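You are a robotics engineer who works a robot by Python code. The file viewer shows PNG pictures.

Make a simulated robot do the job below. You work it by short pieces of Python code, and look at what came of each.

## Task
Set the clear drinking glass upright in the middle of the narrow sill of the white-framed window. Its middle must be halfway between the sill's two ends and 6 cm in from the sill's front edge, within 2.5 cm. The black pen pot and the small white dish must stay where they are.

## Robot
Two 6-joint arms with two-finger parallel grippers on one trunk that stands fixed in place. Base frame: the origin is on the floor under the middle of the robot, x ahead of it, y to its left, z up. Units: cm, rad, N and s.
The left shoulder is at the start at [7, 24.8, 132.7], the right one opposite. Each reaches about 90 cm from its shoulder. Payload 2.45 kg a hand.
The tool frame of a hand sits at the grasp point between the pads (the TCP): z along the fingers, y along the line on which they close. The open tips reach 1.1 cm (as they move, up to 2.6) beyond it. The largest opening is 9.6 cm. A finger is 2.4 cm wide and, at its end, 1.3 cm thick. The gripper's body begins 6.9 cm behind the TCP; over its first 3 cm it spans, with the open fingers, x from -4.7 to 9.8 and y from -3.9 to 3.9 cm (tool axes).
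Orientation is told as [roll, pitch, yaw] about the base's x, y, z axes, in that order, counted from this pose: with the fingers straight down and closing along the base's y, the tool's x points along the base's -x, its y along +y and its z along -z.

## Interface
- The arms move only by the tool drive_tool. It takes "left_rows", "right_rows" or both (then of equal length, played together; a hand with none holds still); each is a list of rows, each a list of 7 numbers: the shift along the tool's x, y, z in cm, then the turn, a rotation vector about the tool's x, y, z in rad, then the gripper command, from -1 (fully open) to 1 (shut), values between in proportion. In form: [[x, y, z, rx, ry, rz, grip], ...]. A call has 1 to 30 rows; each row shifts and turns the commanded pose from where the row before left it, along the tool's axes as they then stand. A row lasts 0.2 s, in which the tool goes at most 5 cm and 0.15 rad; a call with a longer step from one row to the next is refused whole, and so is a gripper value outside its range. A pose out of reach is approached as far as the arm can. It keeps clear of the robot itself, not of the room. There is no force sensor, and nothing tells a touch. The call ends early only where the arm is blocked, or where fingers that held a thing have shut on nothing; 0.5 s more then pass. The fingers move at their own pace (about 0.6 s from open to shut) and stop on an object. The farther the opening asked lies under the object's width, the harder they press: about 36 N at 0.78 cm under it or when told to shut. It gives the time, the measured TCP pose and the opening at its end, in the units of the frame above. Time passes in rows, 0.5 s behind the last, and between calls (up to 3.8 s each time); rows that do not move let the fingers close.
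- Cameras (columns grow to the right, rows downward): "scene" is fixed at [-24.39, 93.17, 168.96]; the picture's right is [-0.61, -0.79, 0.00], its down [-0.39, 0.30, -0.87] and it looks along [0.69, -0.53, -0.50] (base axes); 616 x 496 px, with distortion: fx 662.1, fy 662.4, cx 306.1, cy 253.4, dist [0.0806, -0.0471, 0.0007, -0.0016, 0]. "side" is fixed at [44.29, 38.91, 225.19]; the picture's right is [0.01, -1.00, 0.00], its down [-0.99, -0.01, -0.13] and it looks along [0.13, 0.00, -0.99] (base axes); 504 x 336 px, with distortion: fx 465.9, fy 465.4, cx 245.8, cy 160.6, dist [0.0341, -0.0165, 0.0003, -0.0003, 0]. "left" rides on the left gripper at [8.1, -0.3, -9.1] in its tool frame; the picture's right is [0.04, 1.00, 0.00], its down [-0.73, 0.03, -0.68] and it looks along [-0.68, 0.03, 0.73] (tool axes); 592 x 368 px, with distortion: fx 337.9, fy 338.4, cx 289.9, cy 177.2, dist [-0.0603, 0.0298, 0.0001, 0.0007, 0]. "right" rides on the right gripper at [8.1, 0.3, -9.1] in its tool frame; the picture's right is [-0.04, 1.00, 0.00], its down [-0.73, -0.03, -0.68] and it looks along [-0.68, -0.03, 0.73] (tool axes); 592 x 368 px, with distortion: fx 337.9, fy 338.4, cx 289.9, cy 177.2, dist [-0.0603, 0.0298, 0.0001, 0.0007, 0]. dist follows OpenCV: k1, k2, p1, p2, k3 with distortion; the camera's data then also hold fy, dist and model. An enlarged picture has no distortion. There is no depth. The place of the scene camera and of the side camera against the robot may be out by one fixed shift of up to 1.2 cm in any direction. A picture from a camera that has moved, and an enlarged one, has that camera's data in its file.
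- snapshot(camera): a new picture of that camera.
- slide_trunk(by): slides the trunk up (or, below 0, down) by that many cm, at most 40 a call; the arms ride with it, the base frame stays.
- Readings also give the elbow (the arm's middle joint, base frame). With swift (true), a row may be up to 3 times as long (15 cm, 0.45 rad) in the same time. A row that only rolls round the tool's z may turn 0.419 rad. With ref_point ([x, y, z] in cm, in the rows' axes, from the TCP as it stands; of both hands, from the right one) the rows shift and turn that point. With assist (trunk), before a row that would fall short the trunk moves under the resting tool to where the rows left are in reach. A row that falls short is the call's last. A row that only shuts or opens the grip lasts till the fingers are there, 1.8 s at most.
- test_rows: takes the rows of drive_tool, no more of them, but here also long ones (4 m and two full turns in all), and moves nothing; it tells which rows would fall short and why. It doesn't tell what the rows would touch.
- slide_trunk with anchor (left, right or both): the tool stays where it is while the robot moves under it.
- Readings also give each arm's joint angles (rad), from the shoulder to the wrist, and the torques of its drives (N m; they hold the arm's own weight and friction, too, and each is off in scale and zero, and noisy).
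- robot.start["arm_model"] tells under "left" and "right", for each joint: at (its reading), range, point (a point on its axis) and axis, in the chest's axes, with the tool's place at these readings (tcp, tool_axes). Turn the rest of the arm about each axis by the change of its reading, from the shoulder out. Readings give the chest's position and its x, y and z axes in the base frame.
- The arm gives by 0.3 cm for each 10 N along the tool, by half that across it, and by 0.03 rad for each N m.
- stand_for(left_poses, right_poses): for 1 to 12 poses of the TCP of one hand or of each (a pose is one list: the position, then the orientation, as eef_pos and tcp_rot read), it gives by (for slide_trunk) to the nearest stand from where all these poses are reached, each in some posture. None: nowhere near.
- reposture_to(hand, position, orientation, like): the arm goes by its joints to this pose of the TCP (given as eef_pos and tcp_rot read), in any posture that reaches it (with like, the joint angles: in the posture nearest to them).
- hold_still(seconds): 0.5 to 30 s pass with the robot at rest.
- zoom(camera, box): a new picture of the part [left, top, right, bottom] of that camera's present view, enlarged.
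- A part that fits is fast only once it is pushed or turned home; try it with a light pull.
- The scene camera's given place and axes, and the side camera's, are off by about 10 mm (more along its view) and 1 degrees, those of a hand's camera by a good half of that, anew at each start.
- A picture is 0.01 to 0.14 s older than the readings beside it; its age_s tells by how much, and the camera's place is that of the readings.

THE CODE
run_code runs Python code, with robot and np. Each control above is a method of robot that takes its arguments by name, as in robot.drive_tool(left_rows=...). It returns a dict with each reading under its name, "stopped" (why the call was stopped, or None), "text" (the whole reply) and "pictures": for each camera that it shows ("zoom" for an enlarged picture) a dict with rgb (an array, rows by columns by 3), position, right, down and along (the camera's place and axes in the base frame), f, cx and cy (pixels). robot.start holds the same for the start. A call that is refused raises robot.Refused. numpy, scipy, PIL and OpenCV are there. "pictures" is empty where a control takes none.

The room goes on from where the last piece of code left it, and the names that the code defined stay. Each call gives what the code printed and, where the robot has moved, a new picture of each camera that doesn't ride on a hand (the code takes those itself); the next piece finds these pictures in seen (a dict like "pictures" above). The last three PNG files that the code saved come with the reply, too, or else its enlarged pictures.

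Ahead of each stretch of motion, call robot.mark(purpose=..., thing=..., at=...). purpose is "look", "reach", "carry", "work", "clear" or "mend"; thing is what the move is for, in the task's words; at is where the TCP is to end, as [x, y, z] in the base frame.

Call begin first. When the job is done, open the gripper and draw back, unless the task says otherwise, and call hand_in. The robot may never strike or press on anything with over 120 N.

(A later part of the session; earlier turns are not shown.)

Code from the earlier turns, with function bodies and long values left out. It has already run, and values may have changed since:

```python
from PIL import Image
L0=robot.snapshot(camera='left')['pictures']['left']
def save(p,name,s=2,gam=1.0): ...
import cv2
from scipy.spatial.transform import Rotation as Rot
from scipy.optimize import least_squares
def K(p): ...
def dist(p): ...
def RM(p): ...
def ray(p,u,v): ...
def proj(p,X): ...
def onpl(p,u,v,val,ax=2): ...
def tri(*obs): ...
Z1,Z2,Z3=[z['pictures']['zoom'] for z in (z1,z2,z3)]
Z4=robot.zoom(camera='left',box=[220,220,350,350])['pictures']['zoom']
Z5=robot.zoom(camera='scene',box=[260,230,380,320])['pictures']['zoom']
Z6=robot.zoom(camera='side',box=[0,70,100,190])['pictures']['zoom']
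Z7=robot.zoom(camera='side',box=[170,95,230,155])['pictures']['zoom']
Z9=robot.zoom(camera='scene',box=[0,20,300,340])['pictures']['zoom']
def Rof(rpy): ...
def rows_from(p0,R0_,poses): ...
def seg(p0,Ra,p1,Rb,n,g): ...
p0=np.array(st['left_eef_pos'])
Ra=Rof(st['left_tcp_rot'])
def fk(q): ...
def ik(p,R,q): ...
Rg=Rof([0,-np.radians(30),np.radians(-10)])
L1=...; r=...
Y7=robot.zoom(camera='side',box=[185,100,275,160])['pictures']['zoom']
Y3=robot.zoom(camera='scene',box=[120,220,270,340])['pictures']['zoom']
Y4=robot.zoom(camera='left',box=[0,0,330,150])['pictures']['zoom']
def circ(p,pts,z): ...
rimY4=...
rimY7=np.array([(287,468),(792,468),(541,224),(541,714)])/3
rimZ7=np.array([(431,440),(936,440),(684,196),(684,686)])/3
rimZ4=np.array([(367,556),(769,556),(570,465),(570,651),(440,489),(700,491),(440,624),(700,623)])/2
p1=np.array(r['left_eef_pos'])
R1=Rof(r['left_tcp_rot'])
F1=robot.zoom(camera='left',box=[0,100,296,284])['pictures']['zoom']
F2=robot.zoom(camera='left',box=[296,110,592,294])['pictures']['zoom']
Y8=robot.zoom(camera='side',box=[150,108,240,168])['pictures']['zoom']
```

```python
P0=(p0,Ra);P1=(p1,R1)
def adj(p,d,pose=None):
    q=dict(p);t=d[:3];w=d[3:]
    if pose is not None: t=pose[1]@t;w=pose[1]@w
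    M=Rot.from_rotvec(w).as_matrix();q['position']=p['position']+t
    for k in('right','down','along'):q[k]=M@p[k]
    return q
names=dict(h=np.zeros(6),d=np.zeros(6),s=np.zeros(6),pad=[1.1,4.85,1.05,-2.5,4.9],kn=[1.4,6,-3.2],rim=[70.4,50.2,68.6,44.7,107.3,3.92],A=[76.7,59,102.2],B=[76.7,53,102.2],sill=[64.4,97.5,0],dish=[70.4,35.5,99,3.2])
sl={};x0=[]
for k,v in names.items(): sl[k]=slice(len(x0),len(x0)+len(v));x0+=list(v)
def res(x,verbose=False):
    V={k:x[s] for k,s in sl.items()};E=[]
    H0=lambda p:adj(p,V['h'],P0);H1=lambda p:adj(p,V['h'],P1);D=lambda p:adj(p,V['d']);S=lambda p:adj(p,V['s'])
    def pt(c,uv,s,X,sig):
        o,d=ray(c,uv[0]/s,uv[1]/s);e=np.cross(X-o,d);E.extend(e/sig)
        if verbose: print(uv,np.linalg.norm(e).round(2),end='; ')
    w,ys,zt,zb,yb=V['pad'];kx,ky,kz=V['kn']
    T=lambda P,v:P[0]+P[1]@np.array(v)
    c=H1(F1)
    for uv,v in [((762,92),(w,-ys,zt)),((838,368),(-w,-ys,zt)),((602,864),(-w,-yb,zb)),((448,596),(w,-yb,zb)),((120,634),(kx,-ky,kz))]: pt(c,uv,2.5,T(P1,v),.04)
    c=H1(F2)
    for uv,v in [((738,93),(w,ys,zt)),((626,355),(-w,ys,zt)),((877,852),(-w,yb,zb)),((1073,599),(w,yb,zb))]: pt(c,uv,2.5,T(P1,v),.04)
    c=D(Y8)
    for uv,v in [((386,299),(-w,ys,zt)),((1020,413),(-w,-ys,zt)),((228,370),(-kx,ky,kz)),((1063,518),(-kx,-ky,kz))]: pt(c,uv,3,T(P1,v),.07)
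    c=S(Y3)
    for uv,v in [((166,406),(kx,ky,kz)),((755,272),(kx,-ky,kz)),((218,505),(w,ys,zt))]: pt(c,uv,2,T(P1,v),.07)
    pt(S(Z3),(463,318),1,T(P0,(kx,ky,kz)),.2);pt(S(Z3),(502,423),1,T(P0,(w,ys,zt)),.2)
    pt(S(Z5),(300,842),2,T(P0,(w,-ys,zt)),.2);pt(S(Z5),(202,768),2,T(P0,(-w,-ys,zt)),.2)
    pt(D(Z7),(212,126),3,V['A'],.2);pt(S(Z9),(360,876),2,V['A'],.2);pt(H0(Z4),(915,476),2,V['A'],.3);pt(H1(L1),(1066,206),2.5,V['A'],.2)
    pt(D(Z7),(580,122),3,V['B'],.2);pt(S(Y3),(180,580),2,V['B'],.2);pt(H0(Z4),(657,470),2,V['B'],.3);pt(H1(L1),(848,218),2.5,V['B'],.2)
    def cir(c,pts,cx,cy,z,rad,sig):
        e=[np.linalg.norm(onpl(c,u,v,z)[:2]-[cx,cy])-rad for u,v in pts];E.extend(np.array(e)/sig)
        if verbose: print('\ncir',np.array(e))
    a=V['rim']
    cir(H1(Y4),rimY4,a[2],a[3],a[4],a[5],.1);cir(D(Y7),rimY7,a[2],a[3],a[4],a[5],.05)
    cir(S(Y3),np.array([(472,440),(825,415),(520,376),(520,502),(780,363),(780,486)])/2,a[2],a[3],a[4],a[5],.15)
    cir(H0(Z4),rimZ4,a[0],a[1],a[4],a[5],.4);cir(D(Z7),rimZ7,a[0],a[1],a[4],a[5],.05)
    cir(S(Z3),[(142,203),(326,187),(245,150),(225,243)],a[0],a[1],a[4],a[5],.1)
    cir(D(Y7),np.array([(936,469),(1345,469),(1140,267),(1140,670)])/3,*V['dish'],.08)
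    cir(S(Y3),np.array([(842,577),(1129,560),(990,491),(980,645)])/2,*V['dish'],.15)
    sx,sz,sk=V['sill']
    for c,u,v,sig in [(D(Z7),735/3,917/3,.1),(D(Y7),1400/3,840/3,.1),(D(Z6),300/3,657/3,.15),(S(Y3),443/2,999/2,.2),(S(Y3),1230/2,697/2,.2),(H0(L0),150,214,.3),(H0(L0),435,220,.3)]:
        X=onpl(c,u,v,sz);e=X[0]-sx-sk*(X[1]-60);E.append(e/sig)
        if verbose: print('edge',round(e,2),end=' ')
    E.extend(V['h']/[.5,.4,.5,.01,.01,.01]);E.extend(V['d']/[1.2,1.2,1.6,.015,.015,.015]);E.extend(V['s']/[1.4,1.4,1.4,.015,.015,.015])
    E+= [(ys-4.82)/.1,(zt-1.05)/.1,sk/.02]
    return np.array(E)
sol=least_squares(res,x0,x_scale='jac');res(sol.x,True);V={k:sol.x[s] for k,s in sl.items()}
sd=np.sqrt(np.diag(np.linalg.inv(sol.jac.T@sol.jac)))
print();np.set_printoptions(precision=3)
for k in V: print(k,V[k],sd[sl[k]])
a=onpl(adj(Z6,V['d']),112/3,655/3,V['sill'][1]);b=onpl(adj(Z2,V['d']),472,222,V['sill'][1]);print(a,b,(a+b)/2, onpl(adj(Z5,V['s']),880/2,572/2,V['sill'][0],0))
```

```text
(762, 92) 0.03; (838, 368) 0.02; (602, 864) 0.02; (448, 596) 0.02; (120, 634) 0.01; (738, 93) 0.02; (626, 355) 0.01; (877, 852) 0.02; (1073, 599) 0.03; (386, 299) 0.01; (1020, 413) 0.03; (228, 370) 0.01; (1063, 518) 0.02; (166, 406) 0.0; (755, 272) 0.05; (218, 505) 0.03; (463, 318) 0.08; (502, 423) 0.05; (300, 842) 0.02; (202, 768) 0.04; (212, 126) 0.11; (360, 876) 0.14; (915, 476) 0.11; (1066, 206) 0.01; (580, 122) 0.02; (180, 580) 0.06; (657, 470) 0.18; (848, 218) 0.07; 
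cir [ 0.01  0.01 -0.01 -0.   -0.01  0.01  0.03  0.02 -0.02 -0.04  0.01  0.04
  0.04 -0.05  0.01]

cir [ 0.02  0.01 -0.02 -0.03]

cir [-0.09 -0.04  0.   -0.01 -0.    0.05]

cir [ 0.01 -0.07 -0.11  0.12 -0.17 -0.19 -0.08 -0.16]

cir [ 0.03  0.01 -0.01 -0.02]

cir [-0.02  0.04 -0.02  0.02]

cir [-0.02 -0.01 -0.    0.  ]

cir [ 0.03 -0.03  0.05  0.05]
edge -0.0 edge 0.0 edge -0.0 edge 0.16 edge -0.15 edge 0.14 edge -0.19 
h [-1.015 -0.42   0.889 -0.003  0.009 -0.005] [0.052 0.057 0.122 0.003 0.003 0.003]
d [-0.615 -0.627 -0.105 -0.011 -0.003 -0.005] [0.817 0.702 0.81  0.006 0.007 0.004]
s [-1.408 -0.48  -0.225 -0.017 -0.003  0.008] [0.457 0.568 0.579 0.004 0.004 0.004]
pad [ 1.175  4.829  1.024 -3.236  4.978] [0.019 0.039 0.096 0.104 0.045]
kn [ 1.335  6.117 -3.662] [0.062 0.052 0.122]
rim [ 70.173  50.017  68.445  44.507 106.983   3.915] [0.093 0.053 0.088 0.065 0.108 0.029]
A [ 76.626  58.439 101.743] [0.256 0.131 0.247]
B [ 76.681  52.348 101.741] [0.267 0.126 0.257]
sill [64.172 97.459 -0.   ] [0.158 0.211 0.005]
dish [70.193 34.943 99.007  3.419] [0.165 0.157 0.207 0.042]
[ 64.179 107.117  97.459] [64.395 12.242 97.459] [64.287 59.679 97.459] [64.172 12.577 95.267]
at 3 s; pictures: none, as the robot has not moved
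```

```python
G=np.array([68.45,44.5,103.8]);W=G-7*Rg[:,2]
robot.mark(purpose='reach',thing='clear drinking glass',at=G.tolist())
rows=rows_from(p1,R1,seg(p1,R1,W,Rg,5,-1))
print(robot.test_rows(left_rows=rows+[[0,0,3.5,0,0,0,-1]]*2)['text'])
r=robot.drive_tool(left_rows=rows);print(r['text']);print(W)
p2=np.array(r['left_eef_pos']);R2=Rof(r['left_tcp_rot'])
L2=robot.snapshot(camera='left')['pictures']['left']
Y9=robot.zoom(camera='side',box=[170,100,260,160])['pictures']['zoom']
def overlay(p,c,cen,z,rad,name,s):
    im=cv2.resize(p['rgb'],None,fx=s,fy=s,interpolation=cv2.INTER_CUBIC)
    t=np.linspace(0,2*np.pi,24,endpoint=False)
    for u,v in proj(c,np.c_[cen[0]+rad*np.cos(t),cen[1]+rad*np.sin(t),z+0*t])*s: cv2.circle(im,(int(u),int(v)),3,(255,0,0),-1)
    Image.fromarray(im).save(name)
overlay(L2,adj(L2,V['h'],(p2,R2)),G,106.98,3.915,'a.png',2.5)
overlay(Y9,adj(Y9,V['d']),G,106.98,3.915,'b.png',3)
```

```text
every row is in reach
t: 4.8
left_eef_pos: [65.14, 45.29, 110.08]
left_tcp_rot: [0.004, -0.525, -0.184]
left_opening: 9.59
left_joint angles: [2.279, 0.59, 0.0, 1.604, -0.178, -0.171, -0.562]
left_joint torques: [19.16, -6.68, -0.36, -4.82, -0.03, 0.46, 0.04]
left_elbow: [32.59, 45.71, 150.73]
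right_eef_pos: [56.39, -24.73, 118.9]
right_tcp_rot: [-0.003, 0.002, 0.0]
right_opening: 9.6
right_joint angles: [2.484, 0.0, 0.0, 1.74, -0.002, -0.742, 0.002]
right_joint torques: [21.91, -2.41, -1.81, -7.01, 0.12, 0.12, 0.04]
right_elbow: [32.53, -24.8, 160.63]
left joints allow a turn about the tool's z of: [2.443, -3.665]
trunk travel left (down, up): [-81.2, 2.8]
chest position: [0.55, 0.03, 132.71]
chest axes: [[1.0, 0.0001, -0.0041], [-0.0001, 1.0, -0.001], [0.0041, 0.001, 1.0]]
[ 65.003  45.108 109.862]
at 5 s; pictures: scene, side, a.png, b.png
```

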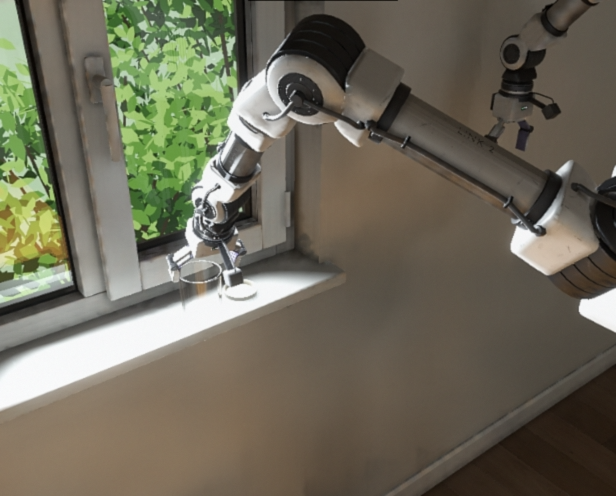

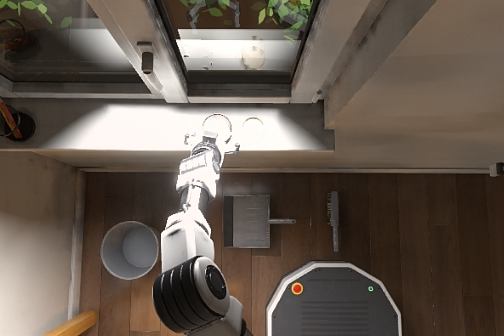

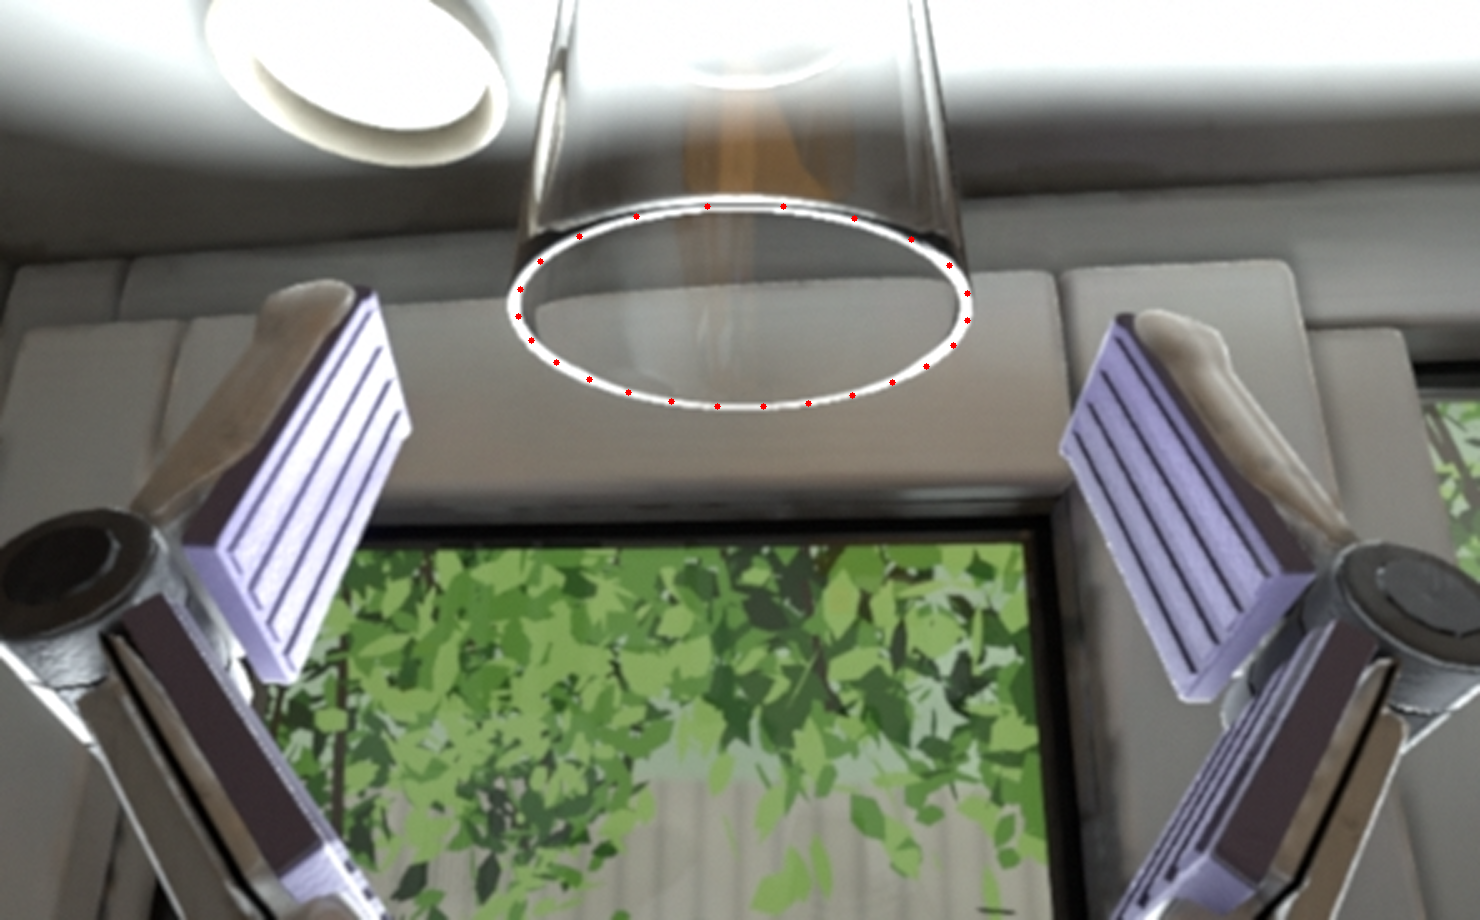

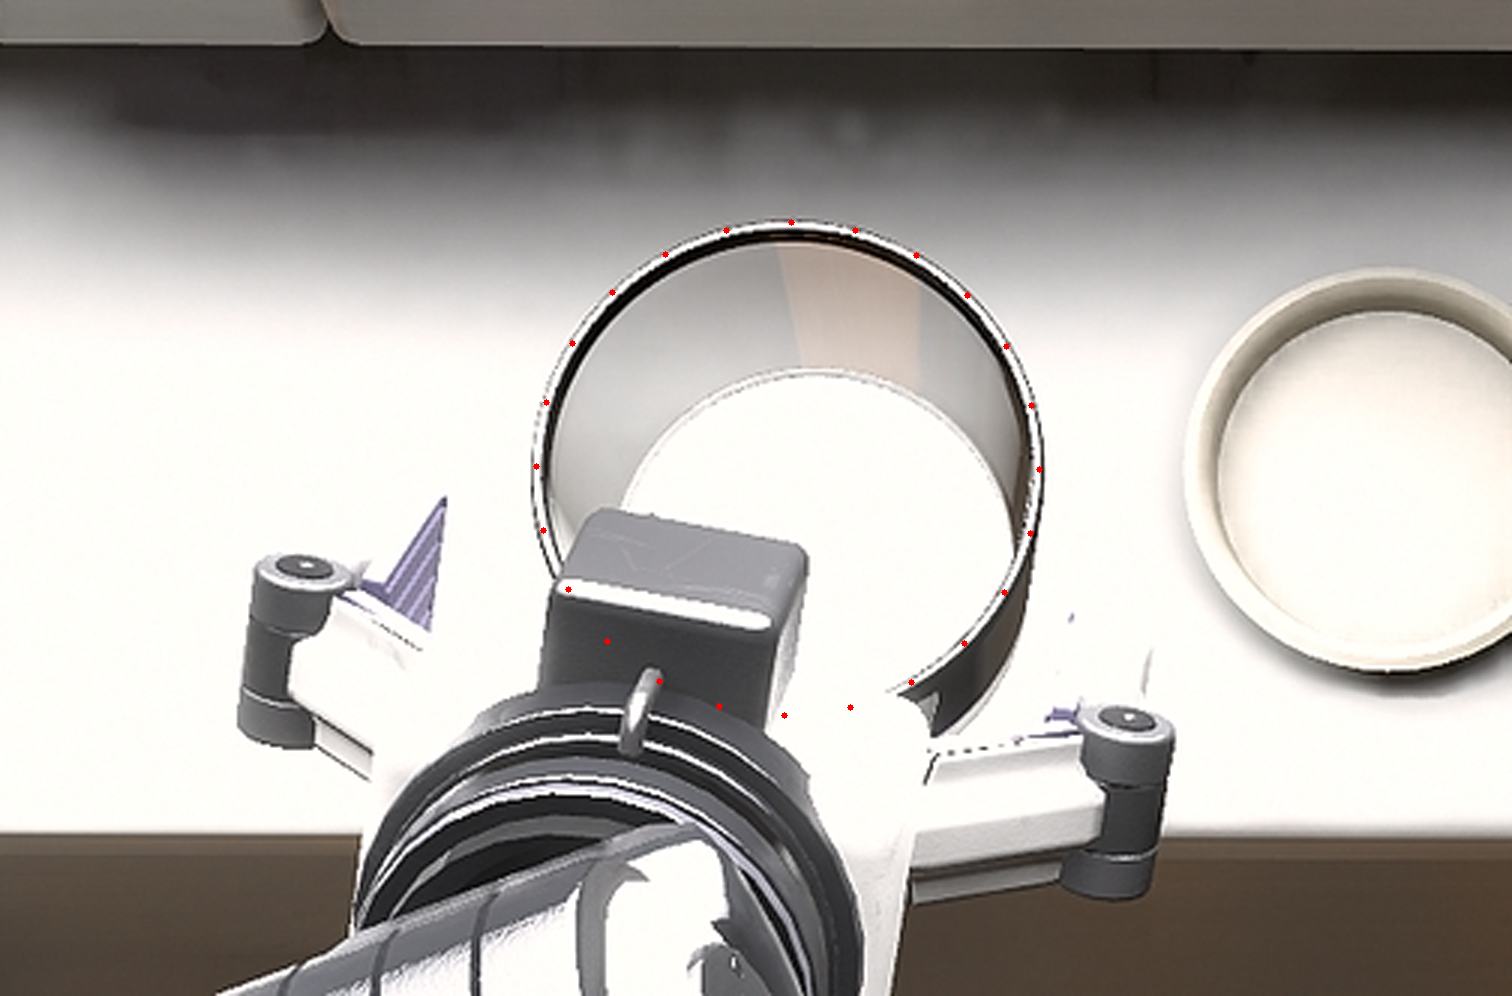

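```python
Rc=Rof([0.003,-0.525,-0.184])
poses=seg(p2,R2,G,R2,6,-1)
q=np.array(r['left_joint angles'])
for p,R,g in poses: q,c=ik(p,R,q);print(q)
r=robot.drive_tool(left_rows=rows_from(p2,R2,poses));print(r['text'])
p3=np.array(r['left_eef_pos']);R3=Rof(r['left_tcp_rot'])
L3=robot.snapshot(camera='left')['pictures']['left']
Y10=robot.zoom(camera='scene',box=[120,220,270,340])['pictures']['zoom']
overlay(L3,adj(L3,V['h'],(p3,R3)),G,106.98,3.915,'a.png',2.5)
overlay(Y10,adj(Y10,V['s']),G,106.98,3.915,'b.png',2)
```

```text
[ 2.248  0.575  0.     1.567 -0.065 -0.186 -0.662]
[ 2.208  0.557 -0.     1.538  0.068 -0.18  -0.779]
[ 2.156  0.534  0.     1.498  0.236 -0.18  -0.925]
[ 2.104  0.511  0.     1.455  0.387 -0.185 -1.053]
[ 2.064  0.494 -0.     1.42   0.486 -0.192 -1.134]
[ 2.048  0.488 -0.     1.405  0.521 -0.196 -1.162]
t: 6.5
left_eef_pos: [68.38, 44.22, 103.68]
left_tcp_rot: [-0.001, -0.522, -0.182]
left_opening: 9.59
left_joint angles: [2.063, 0.494, 0.0, 1.438, 0.543, -0.178, -1.189]
left_joint torques: [21.88, -4.68, -0.2, -5.05, 0.11, 0.38, -0.01]
left_elbow: [37.55, 42.48, 145.74]
right_eef_pos: [56.37, -24.73, 118.91]
right_tcp_rot: [-0.003, 0.002, 0.0]
right_opening: 9.6
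right_joint angles: [2.485, 0.0, 0.0, 1.742, -0.002, -0.74, 0.002]
right_joint torques: [21.18, -1.84, -1.79, -7.05, 0.1, 0.08, 0.08]
right_elbow: [32.53, -24.8, 160.63]
left joints allow a turn about the tool's z of: [1.92, -4.189]
trunk travel left (down, up): [-81.2, 2.8]
chest position: [0.57, 0.03, 132.71]
chest axes: [[1.0, 0.0, -0.0043], [0.0, 1.0, -0.001], [0.0043, 0.001, 1.0]]
at 7 s; pictures: scene, side, a.png, b.png
```

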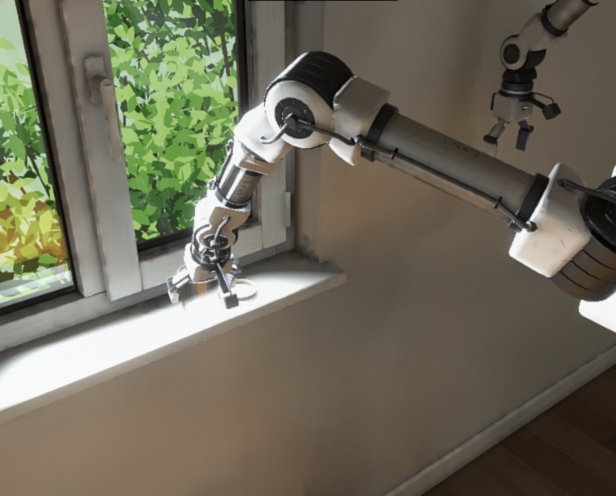

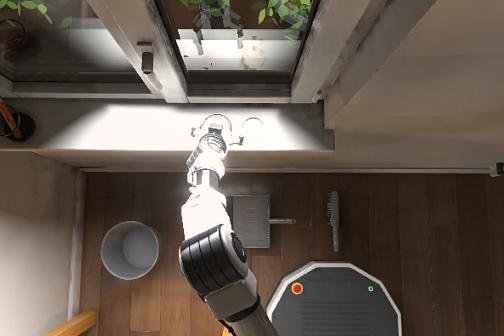

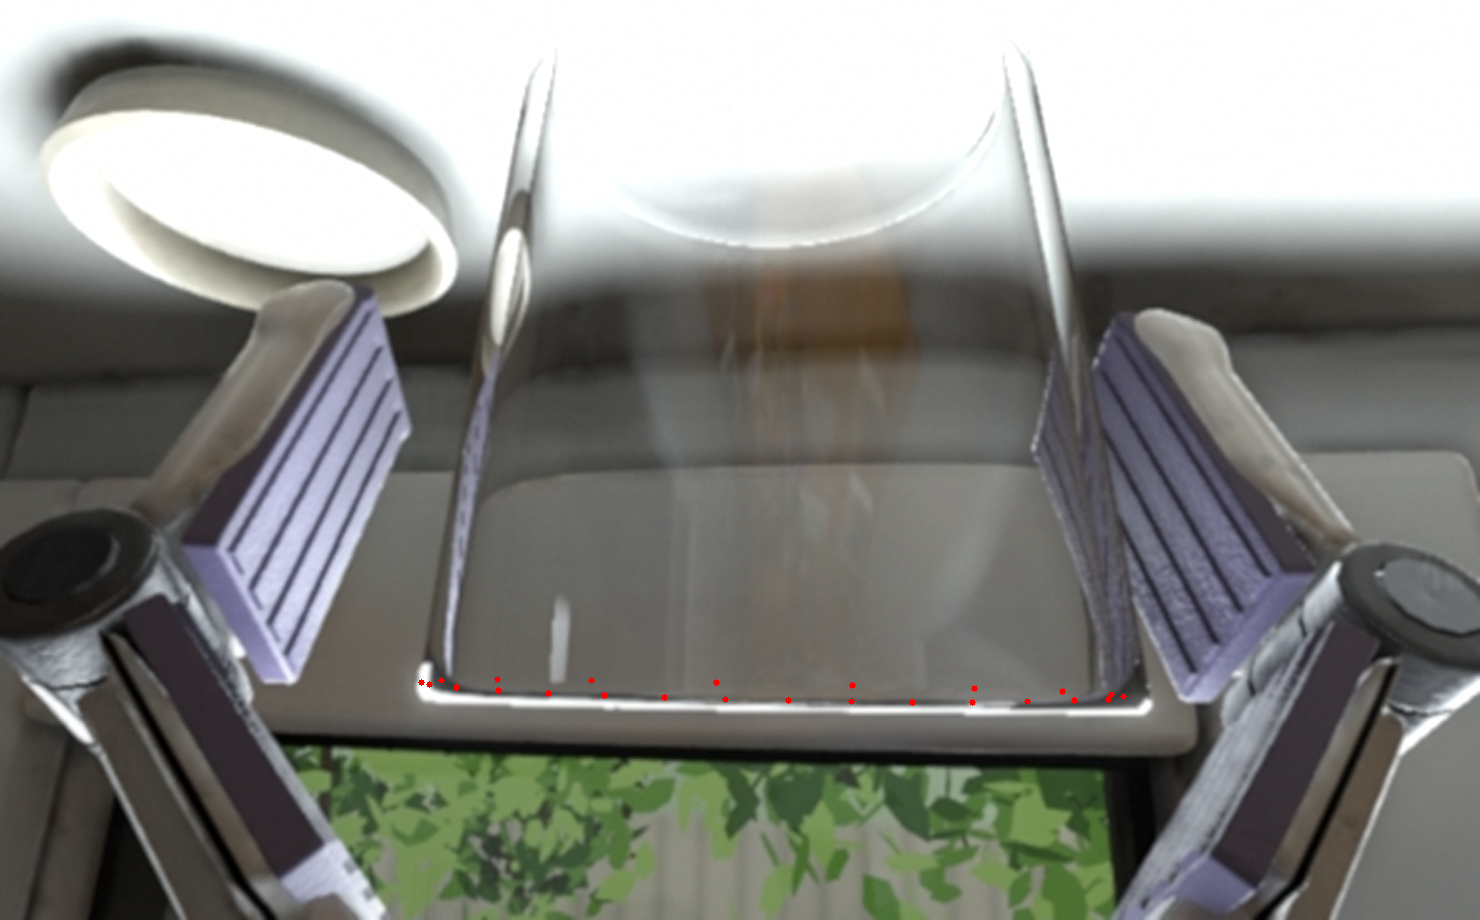

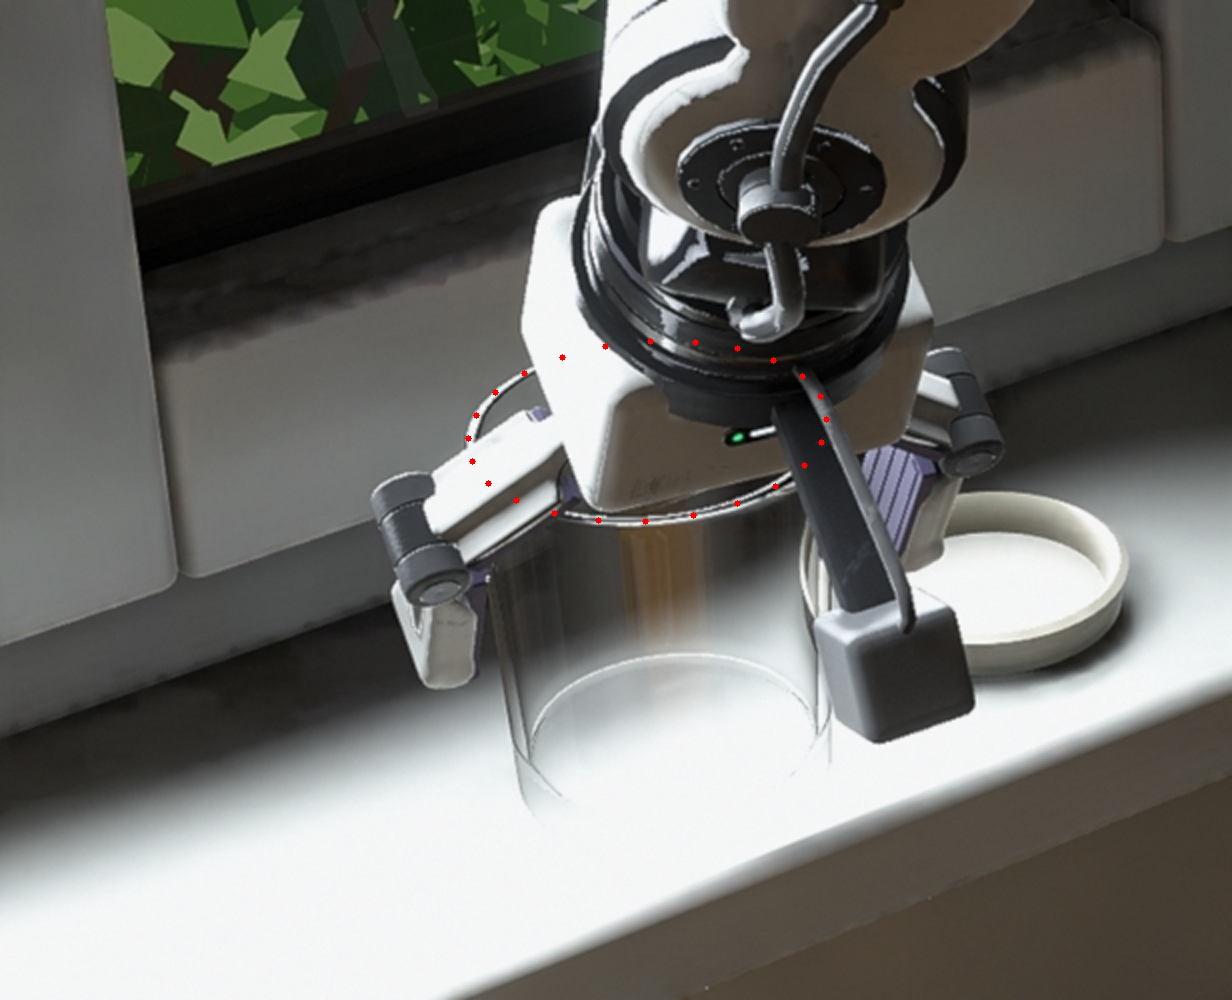

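```python
gr=-0.5
r=robot.drive_tool(left_rows=[[0,0.35,0,0,0,0,-0.85],[0,0,0,0,0,0,gr]]);print(r['text'])
p4=np.array(r['left_eef_pos']);R4=Rof(r['left_tcp_rot'])
L4=robot.snapshot(camera='left')['pictures']['left']
Y11=robot.zoom(camera='side',box=[170,100,260,160])['pictures']['zoom']
Y12=robot.zoom(camera='scene',box=[120,220,270,340])['pictures']['zoom']
overlay(L4,adj(L4,V['h'],(p4,R4)),G,106.98,3.915,'a.png',2.5)
overlay(Y11,adj(Y11,V['d']),G,106.98,3.915,'b.png',2)
overlay(Y12,adj(Y12,V['s']),G,106.98,3.915,'c.png',2)
```

```text
t: 8.1
left_eef_pos: [68.51, 44.73, 103.62]
left_tcp_rot: [-0.006, -0.521, -0.179]
left_opening: 7.71
left_joint angles: [2.059, 0.499, 0.0, 1.421, 0.517, -0.195, -1.166]
left_joint torques: [21.04, -5.51, -0.09, -4.83, -0.01, 0.17, 0.06]
left_elbow: [37.75, 43.01, 145.32]
right_eef_pos: [56.4, -24.72, 118.9]
right_tcp_rot: [-0.003, 0.002, 0.0]
right_opening: 9.6
right_joint angles: [2.484, 0.0, 0.0, 1.74, -0.002, -0.742, 0.002]
right_joint torques: [21.7, -1.85, -2.06, -6.94, 0.07, 0.14, 0.08]
right_elbow: [32.53, -24.8, 160.63]
left joints allow a turn about the tool's z of: [1.92, -4.189]
trunk travel left (down, up): [-81.2, 2.8]
chest position: [0.57, 0.05, 132.71]
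chest axes: [[1.0, 0.0001, -0.0043], [-0.0001, 1.0, -0.0011], [0.0043, 0.0011, 1.0]]
at 8 s; pictures: scene, side, a.png, b.png, c.png
```

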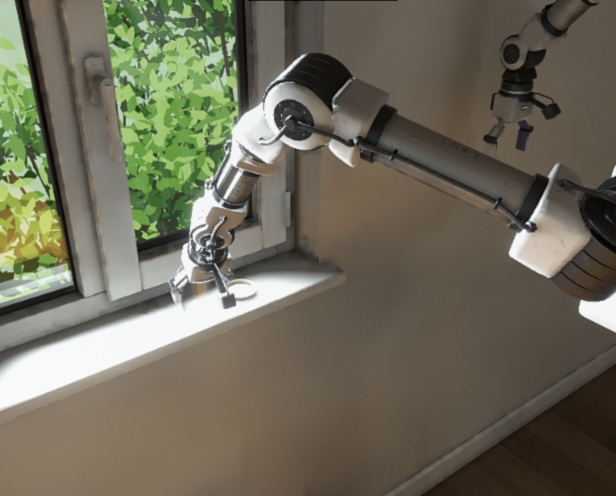

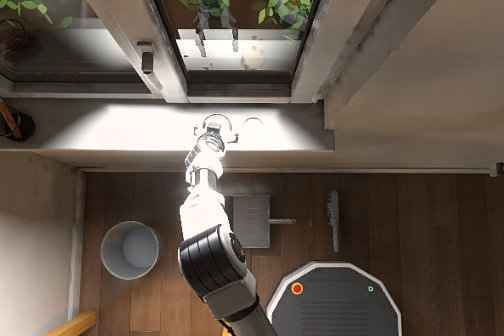

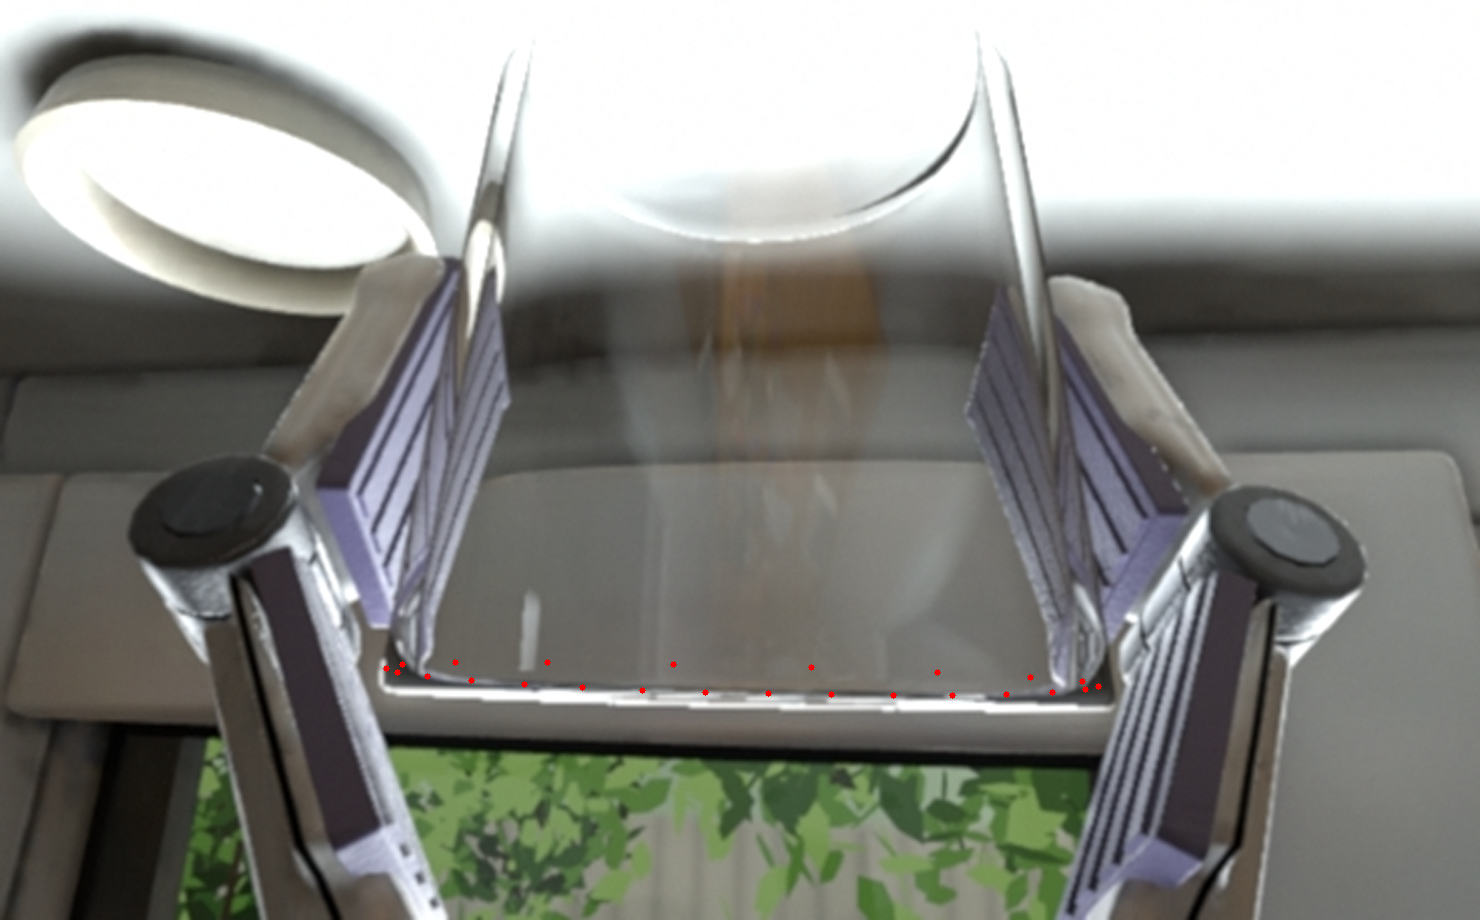

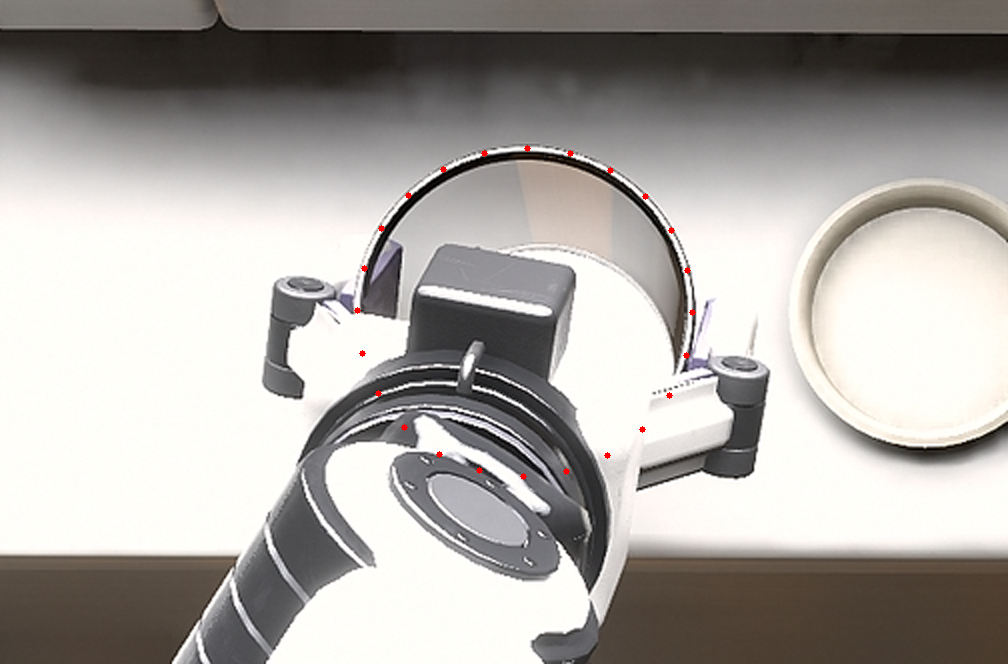

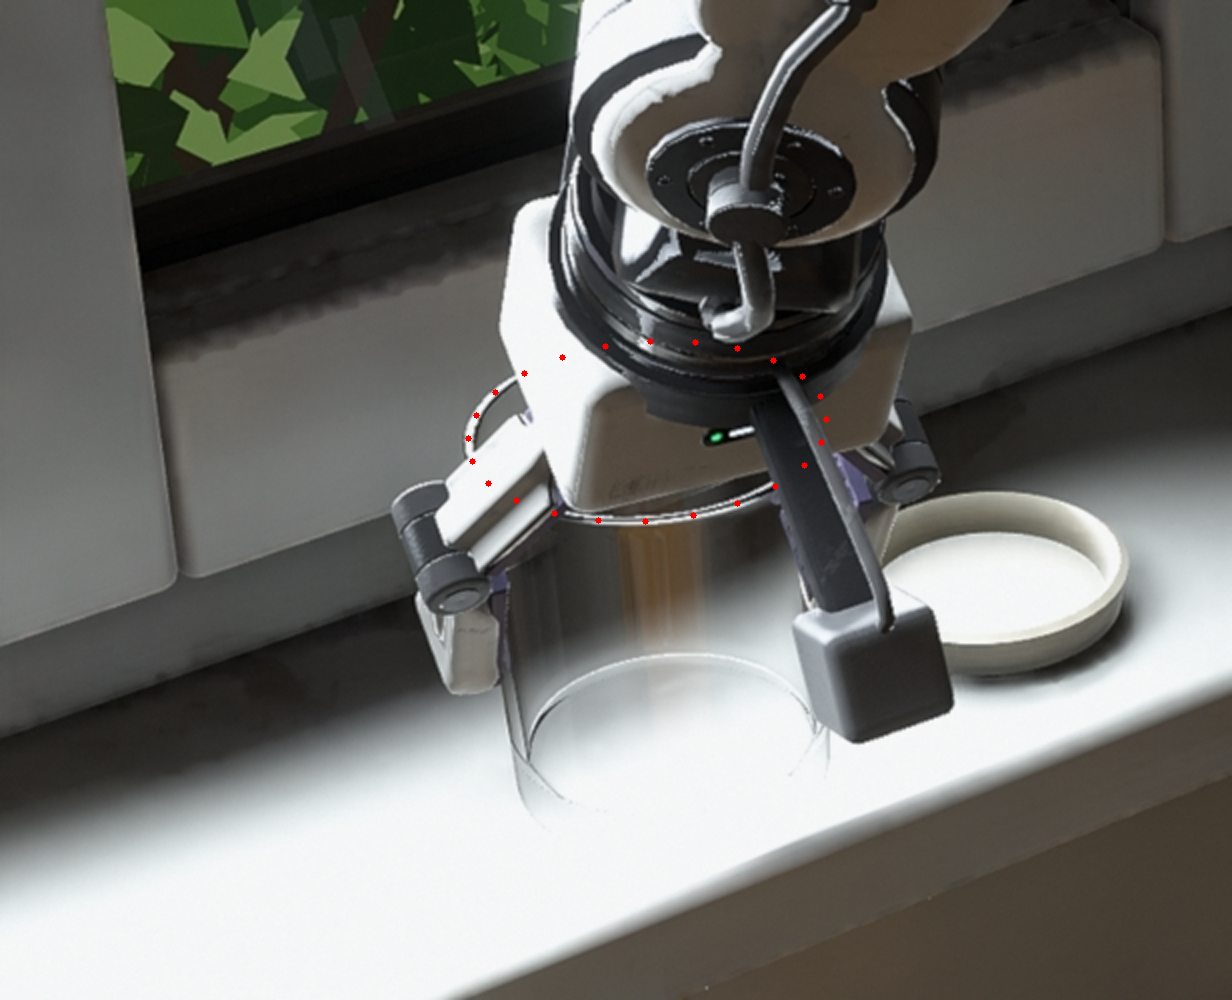

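```python
dlt=np.array([1.78,15.15,0]);Tg=p4+dlt
robot.mark(purpose='carry',thing='clear drinking glass',at=Tg.tolist())
ss=[0,0.01,0.06,0.17,0.33,0.52,0.70,0.85,0.95,0.99,1.0]
hh=[0.5,1.4,2.2,2.7,2.9,2.9,2.7,2.3,1.8,1.3,1.0]
rows=rows_from(p4,R4,[(p4+dlt*s+[0,0,h],R4,gr) for s,h in zip(ss,hh)])
t=robot.test_rows(left_rows=rows)['text'];print(t)
if 'every row' in t:
    r=robot.drive_tool(left_rows=rows);print(r['text'],Tg)
    p5=np.array(r['left_eef_pos']);R5=Rof(r['left_tcp_rot'])
    L5=robot.snapshot(camera='left')['pictures']['left']
    Y13=robot.zoom(camera='side',box=[112,95,202,155])['pictures']['zoom']
    Y14=robot.zoom(camera='scene',box=[40,250,190,370])['pictures']['zoom']
    TG=np.array([70.2,59.7])
    overlay(L5,adj(L5,V['h'],(p5,R5)),TG,107.98,3.915,'a.png',2.5)
    overlay(Y13,adj(Y13,V['d']),TG,107.98,3.915,'b.png',2)
    overlay(Y14,adj(Y14,V['s']),TG,97.46,3.5,'c.png',2)
```

```text
every row is in reach
t: 11.2
left_eef_pos: [70.16, 59.77, 104.68]
left_tcp_rot: [-0.005, -0.519, -0.177]
left_opening: 7.71
left_joint angles: [1.874, 0.661, 0.0, 0.874, 0.36, -0.614, -1.114]
left_joint torques: [23.23, -4.51, -0.56, -7.48, 0.38, 0.47, 0.02]
left_elbow: [35.98, 47.84, 138.6]
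right_eef_pos: [56.42, -24.71, 118.89]
right_tcp_rot: [-0.003, 0.002, 0.0]
right_opening: 9.6
right_joint angles: [2.485, 0.002, 0.0, 1.742, -0.003, -0.74, 0.0]
right_joint torques: [21.25, -2.73, -1.17, -6.71, 0.09, 0.11, 0.07]
right_elbow: [32.27, -24.89, 160.85]
left joints allow a turn about the tool's z of: [1.92, -4.014]
trunk travel left (down, up): [-81.2, 2.8]
chest position: [0.63, 0.24, 132.72]
chest axes: [[1.0, 0.0, -0.0047], [0.0, 1.0, -0.0018], [0.0047, 0.0018, 1.0]] [ 70.29  59.88 103.62]
at 11 s; pictures: scene, side, a.png, b.png, c.png
```

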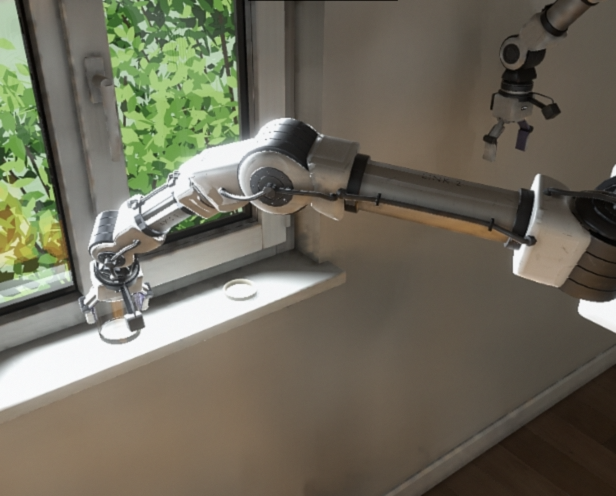

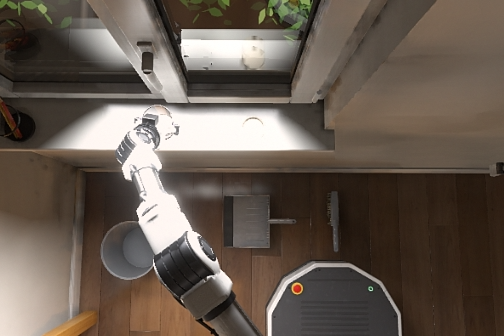

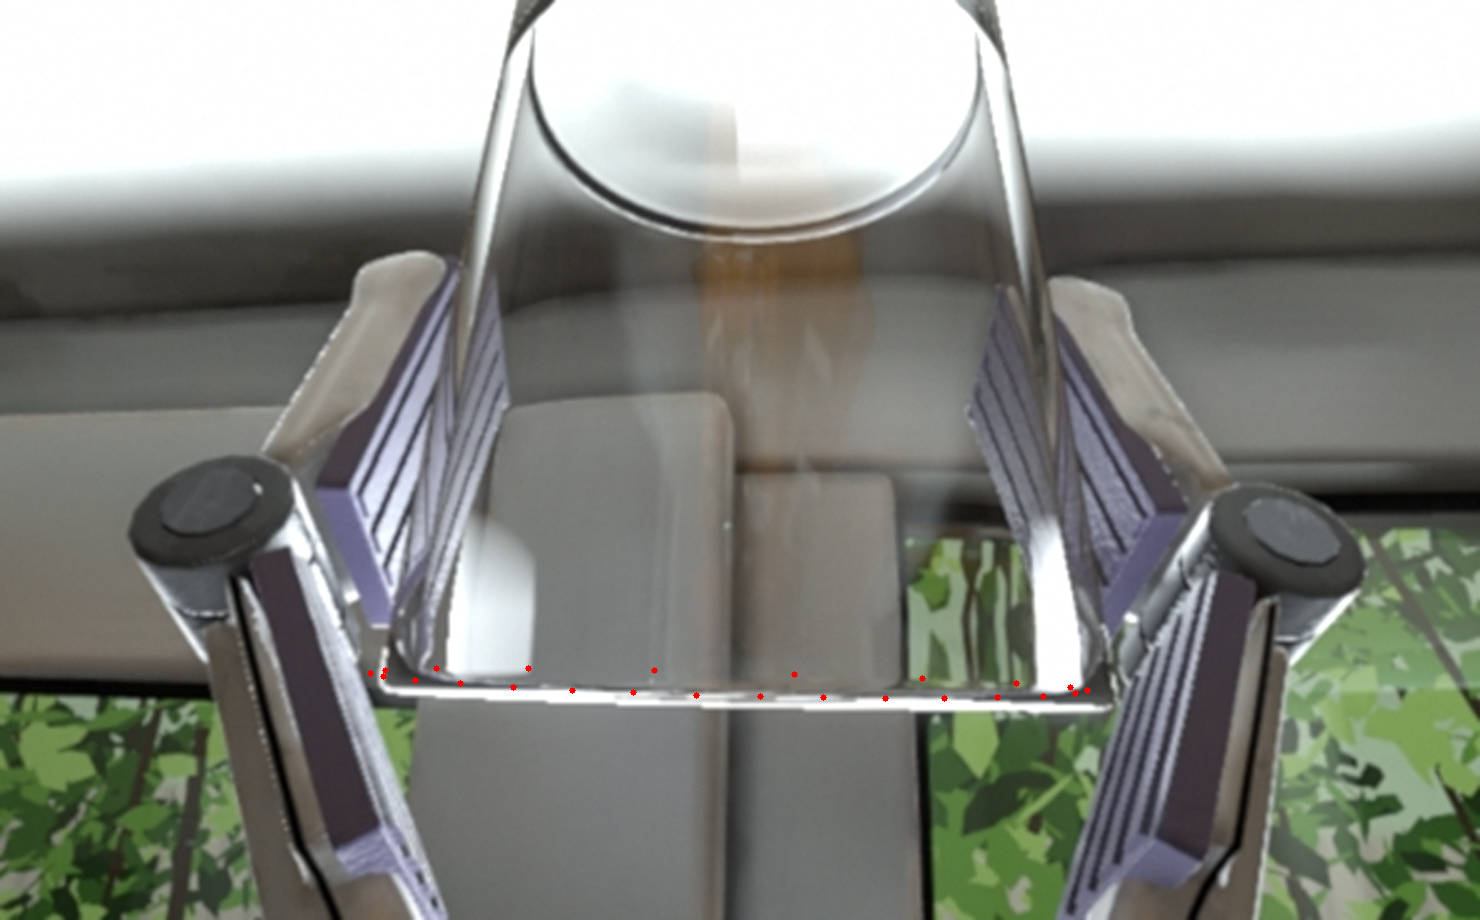

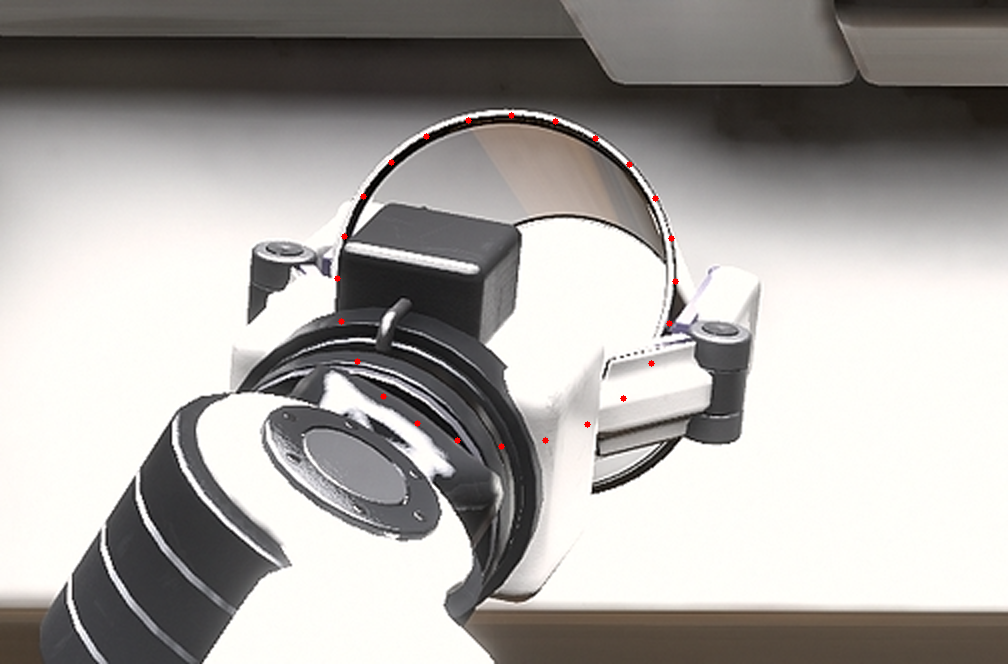

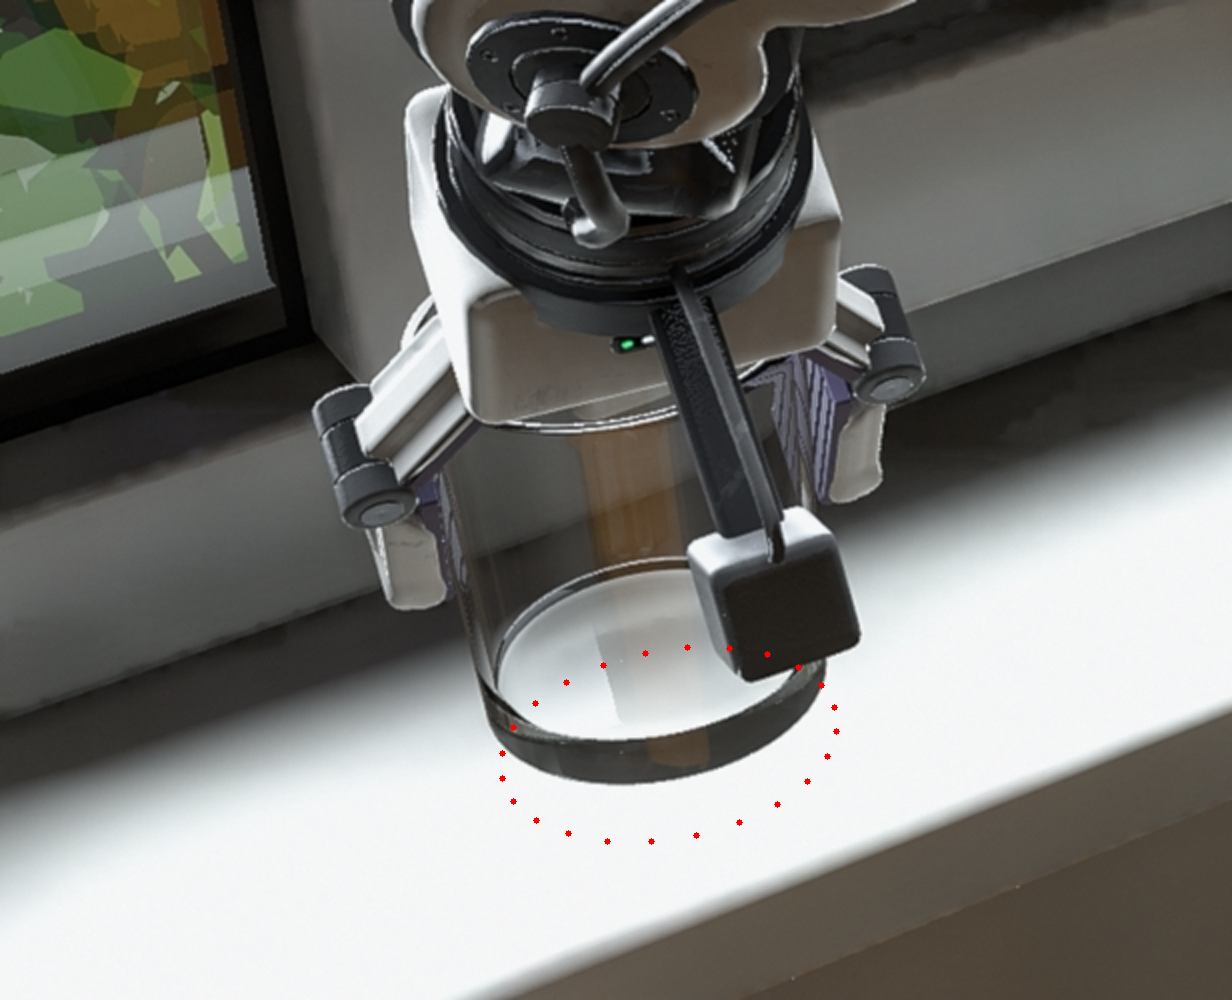

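```python
rows=rows_from(p5,R5,[(p5-[0,0,h],R5,gr) for h in (0.4,0.8,1.08,1.25)])
r=robot.drive_tool(left_rows=rows);print(r['text'])
p6=np.array(r['left_eef_pos']);R6=Rof(r['left_tcp_rot'])
L6=robot.snapshot(camera='left')['pictures']['left']
Y15=robot.zoom(camera='scene',box=[40,250,190,370])['pictures']['zoom']
overlay(L6,adj(L6,V['h'],(p6,R6)),TG,106.98,3.915,'a.png',2.5)
overlay(Y15,adj(Y15,V['s']),TG,97.46,3.5,'c.png',2)
```

```text
t: 12.3
left_eef_pos: [70.2, 59.99, 103.69]
left_tcp_rot: [-0.005, -0.52, -0.177]
left_opening: 7.71
left_joint angles: [1.845, 0.658, 0.0, 0.859, 0.393, -0.613, -1.138]
left_joint torques: [20.66, -4.23, -0.24, -5.75, 0.17, 0.18, 0.01]
left_elbow: [36.63, 47.67, 137.93]
right_eef_pos: [56.38, -24.74, 118.91]
right_tcp_rot: [-0.003, 0.002, 0.0]
right_opening: 9.6
right_joint angles: [2.485, 0.002, 0.0, 1.742, -0.003, -0.74, 0.0]
right_joint torques: [21.67, -3.02, -1.74, -7.66, 0.12, 0.16, 0.08]
right_elbow: [32.27, -24.89, 160.85]
left joints allow a turn about the tool's z of: [1.745, -4.014]
trunk travel left (down, up): [-81.2, 2.8]
chest position: [0.58, 0.21, 132.73]
chest axes: [[1.0, 0.0, -0.0044], [0.0, 1.0, -0.0015], [0.0044, 0.0015, 1.0]]
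at 12 s; pictures: scene, side, a.png, c.png
```

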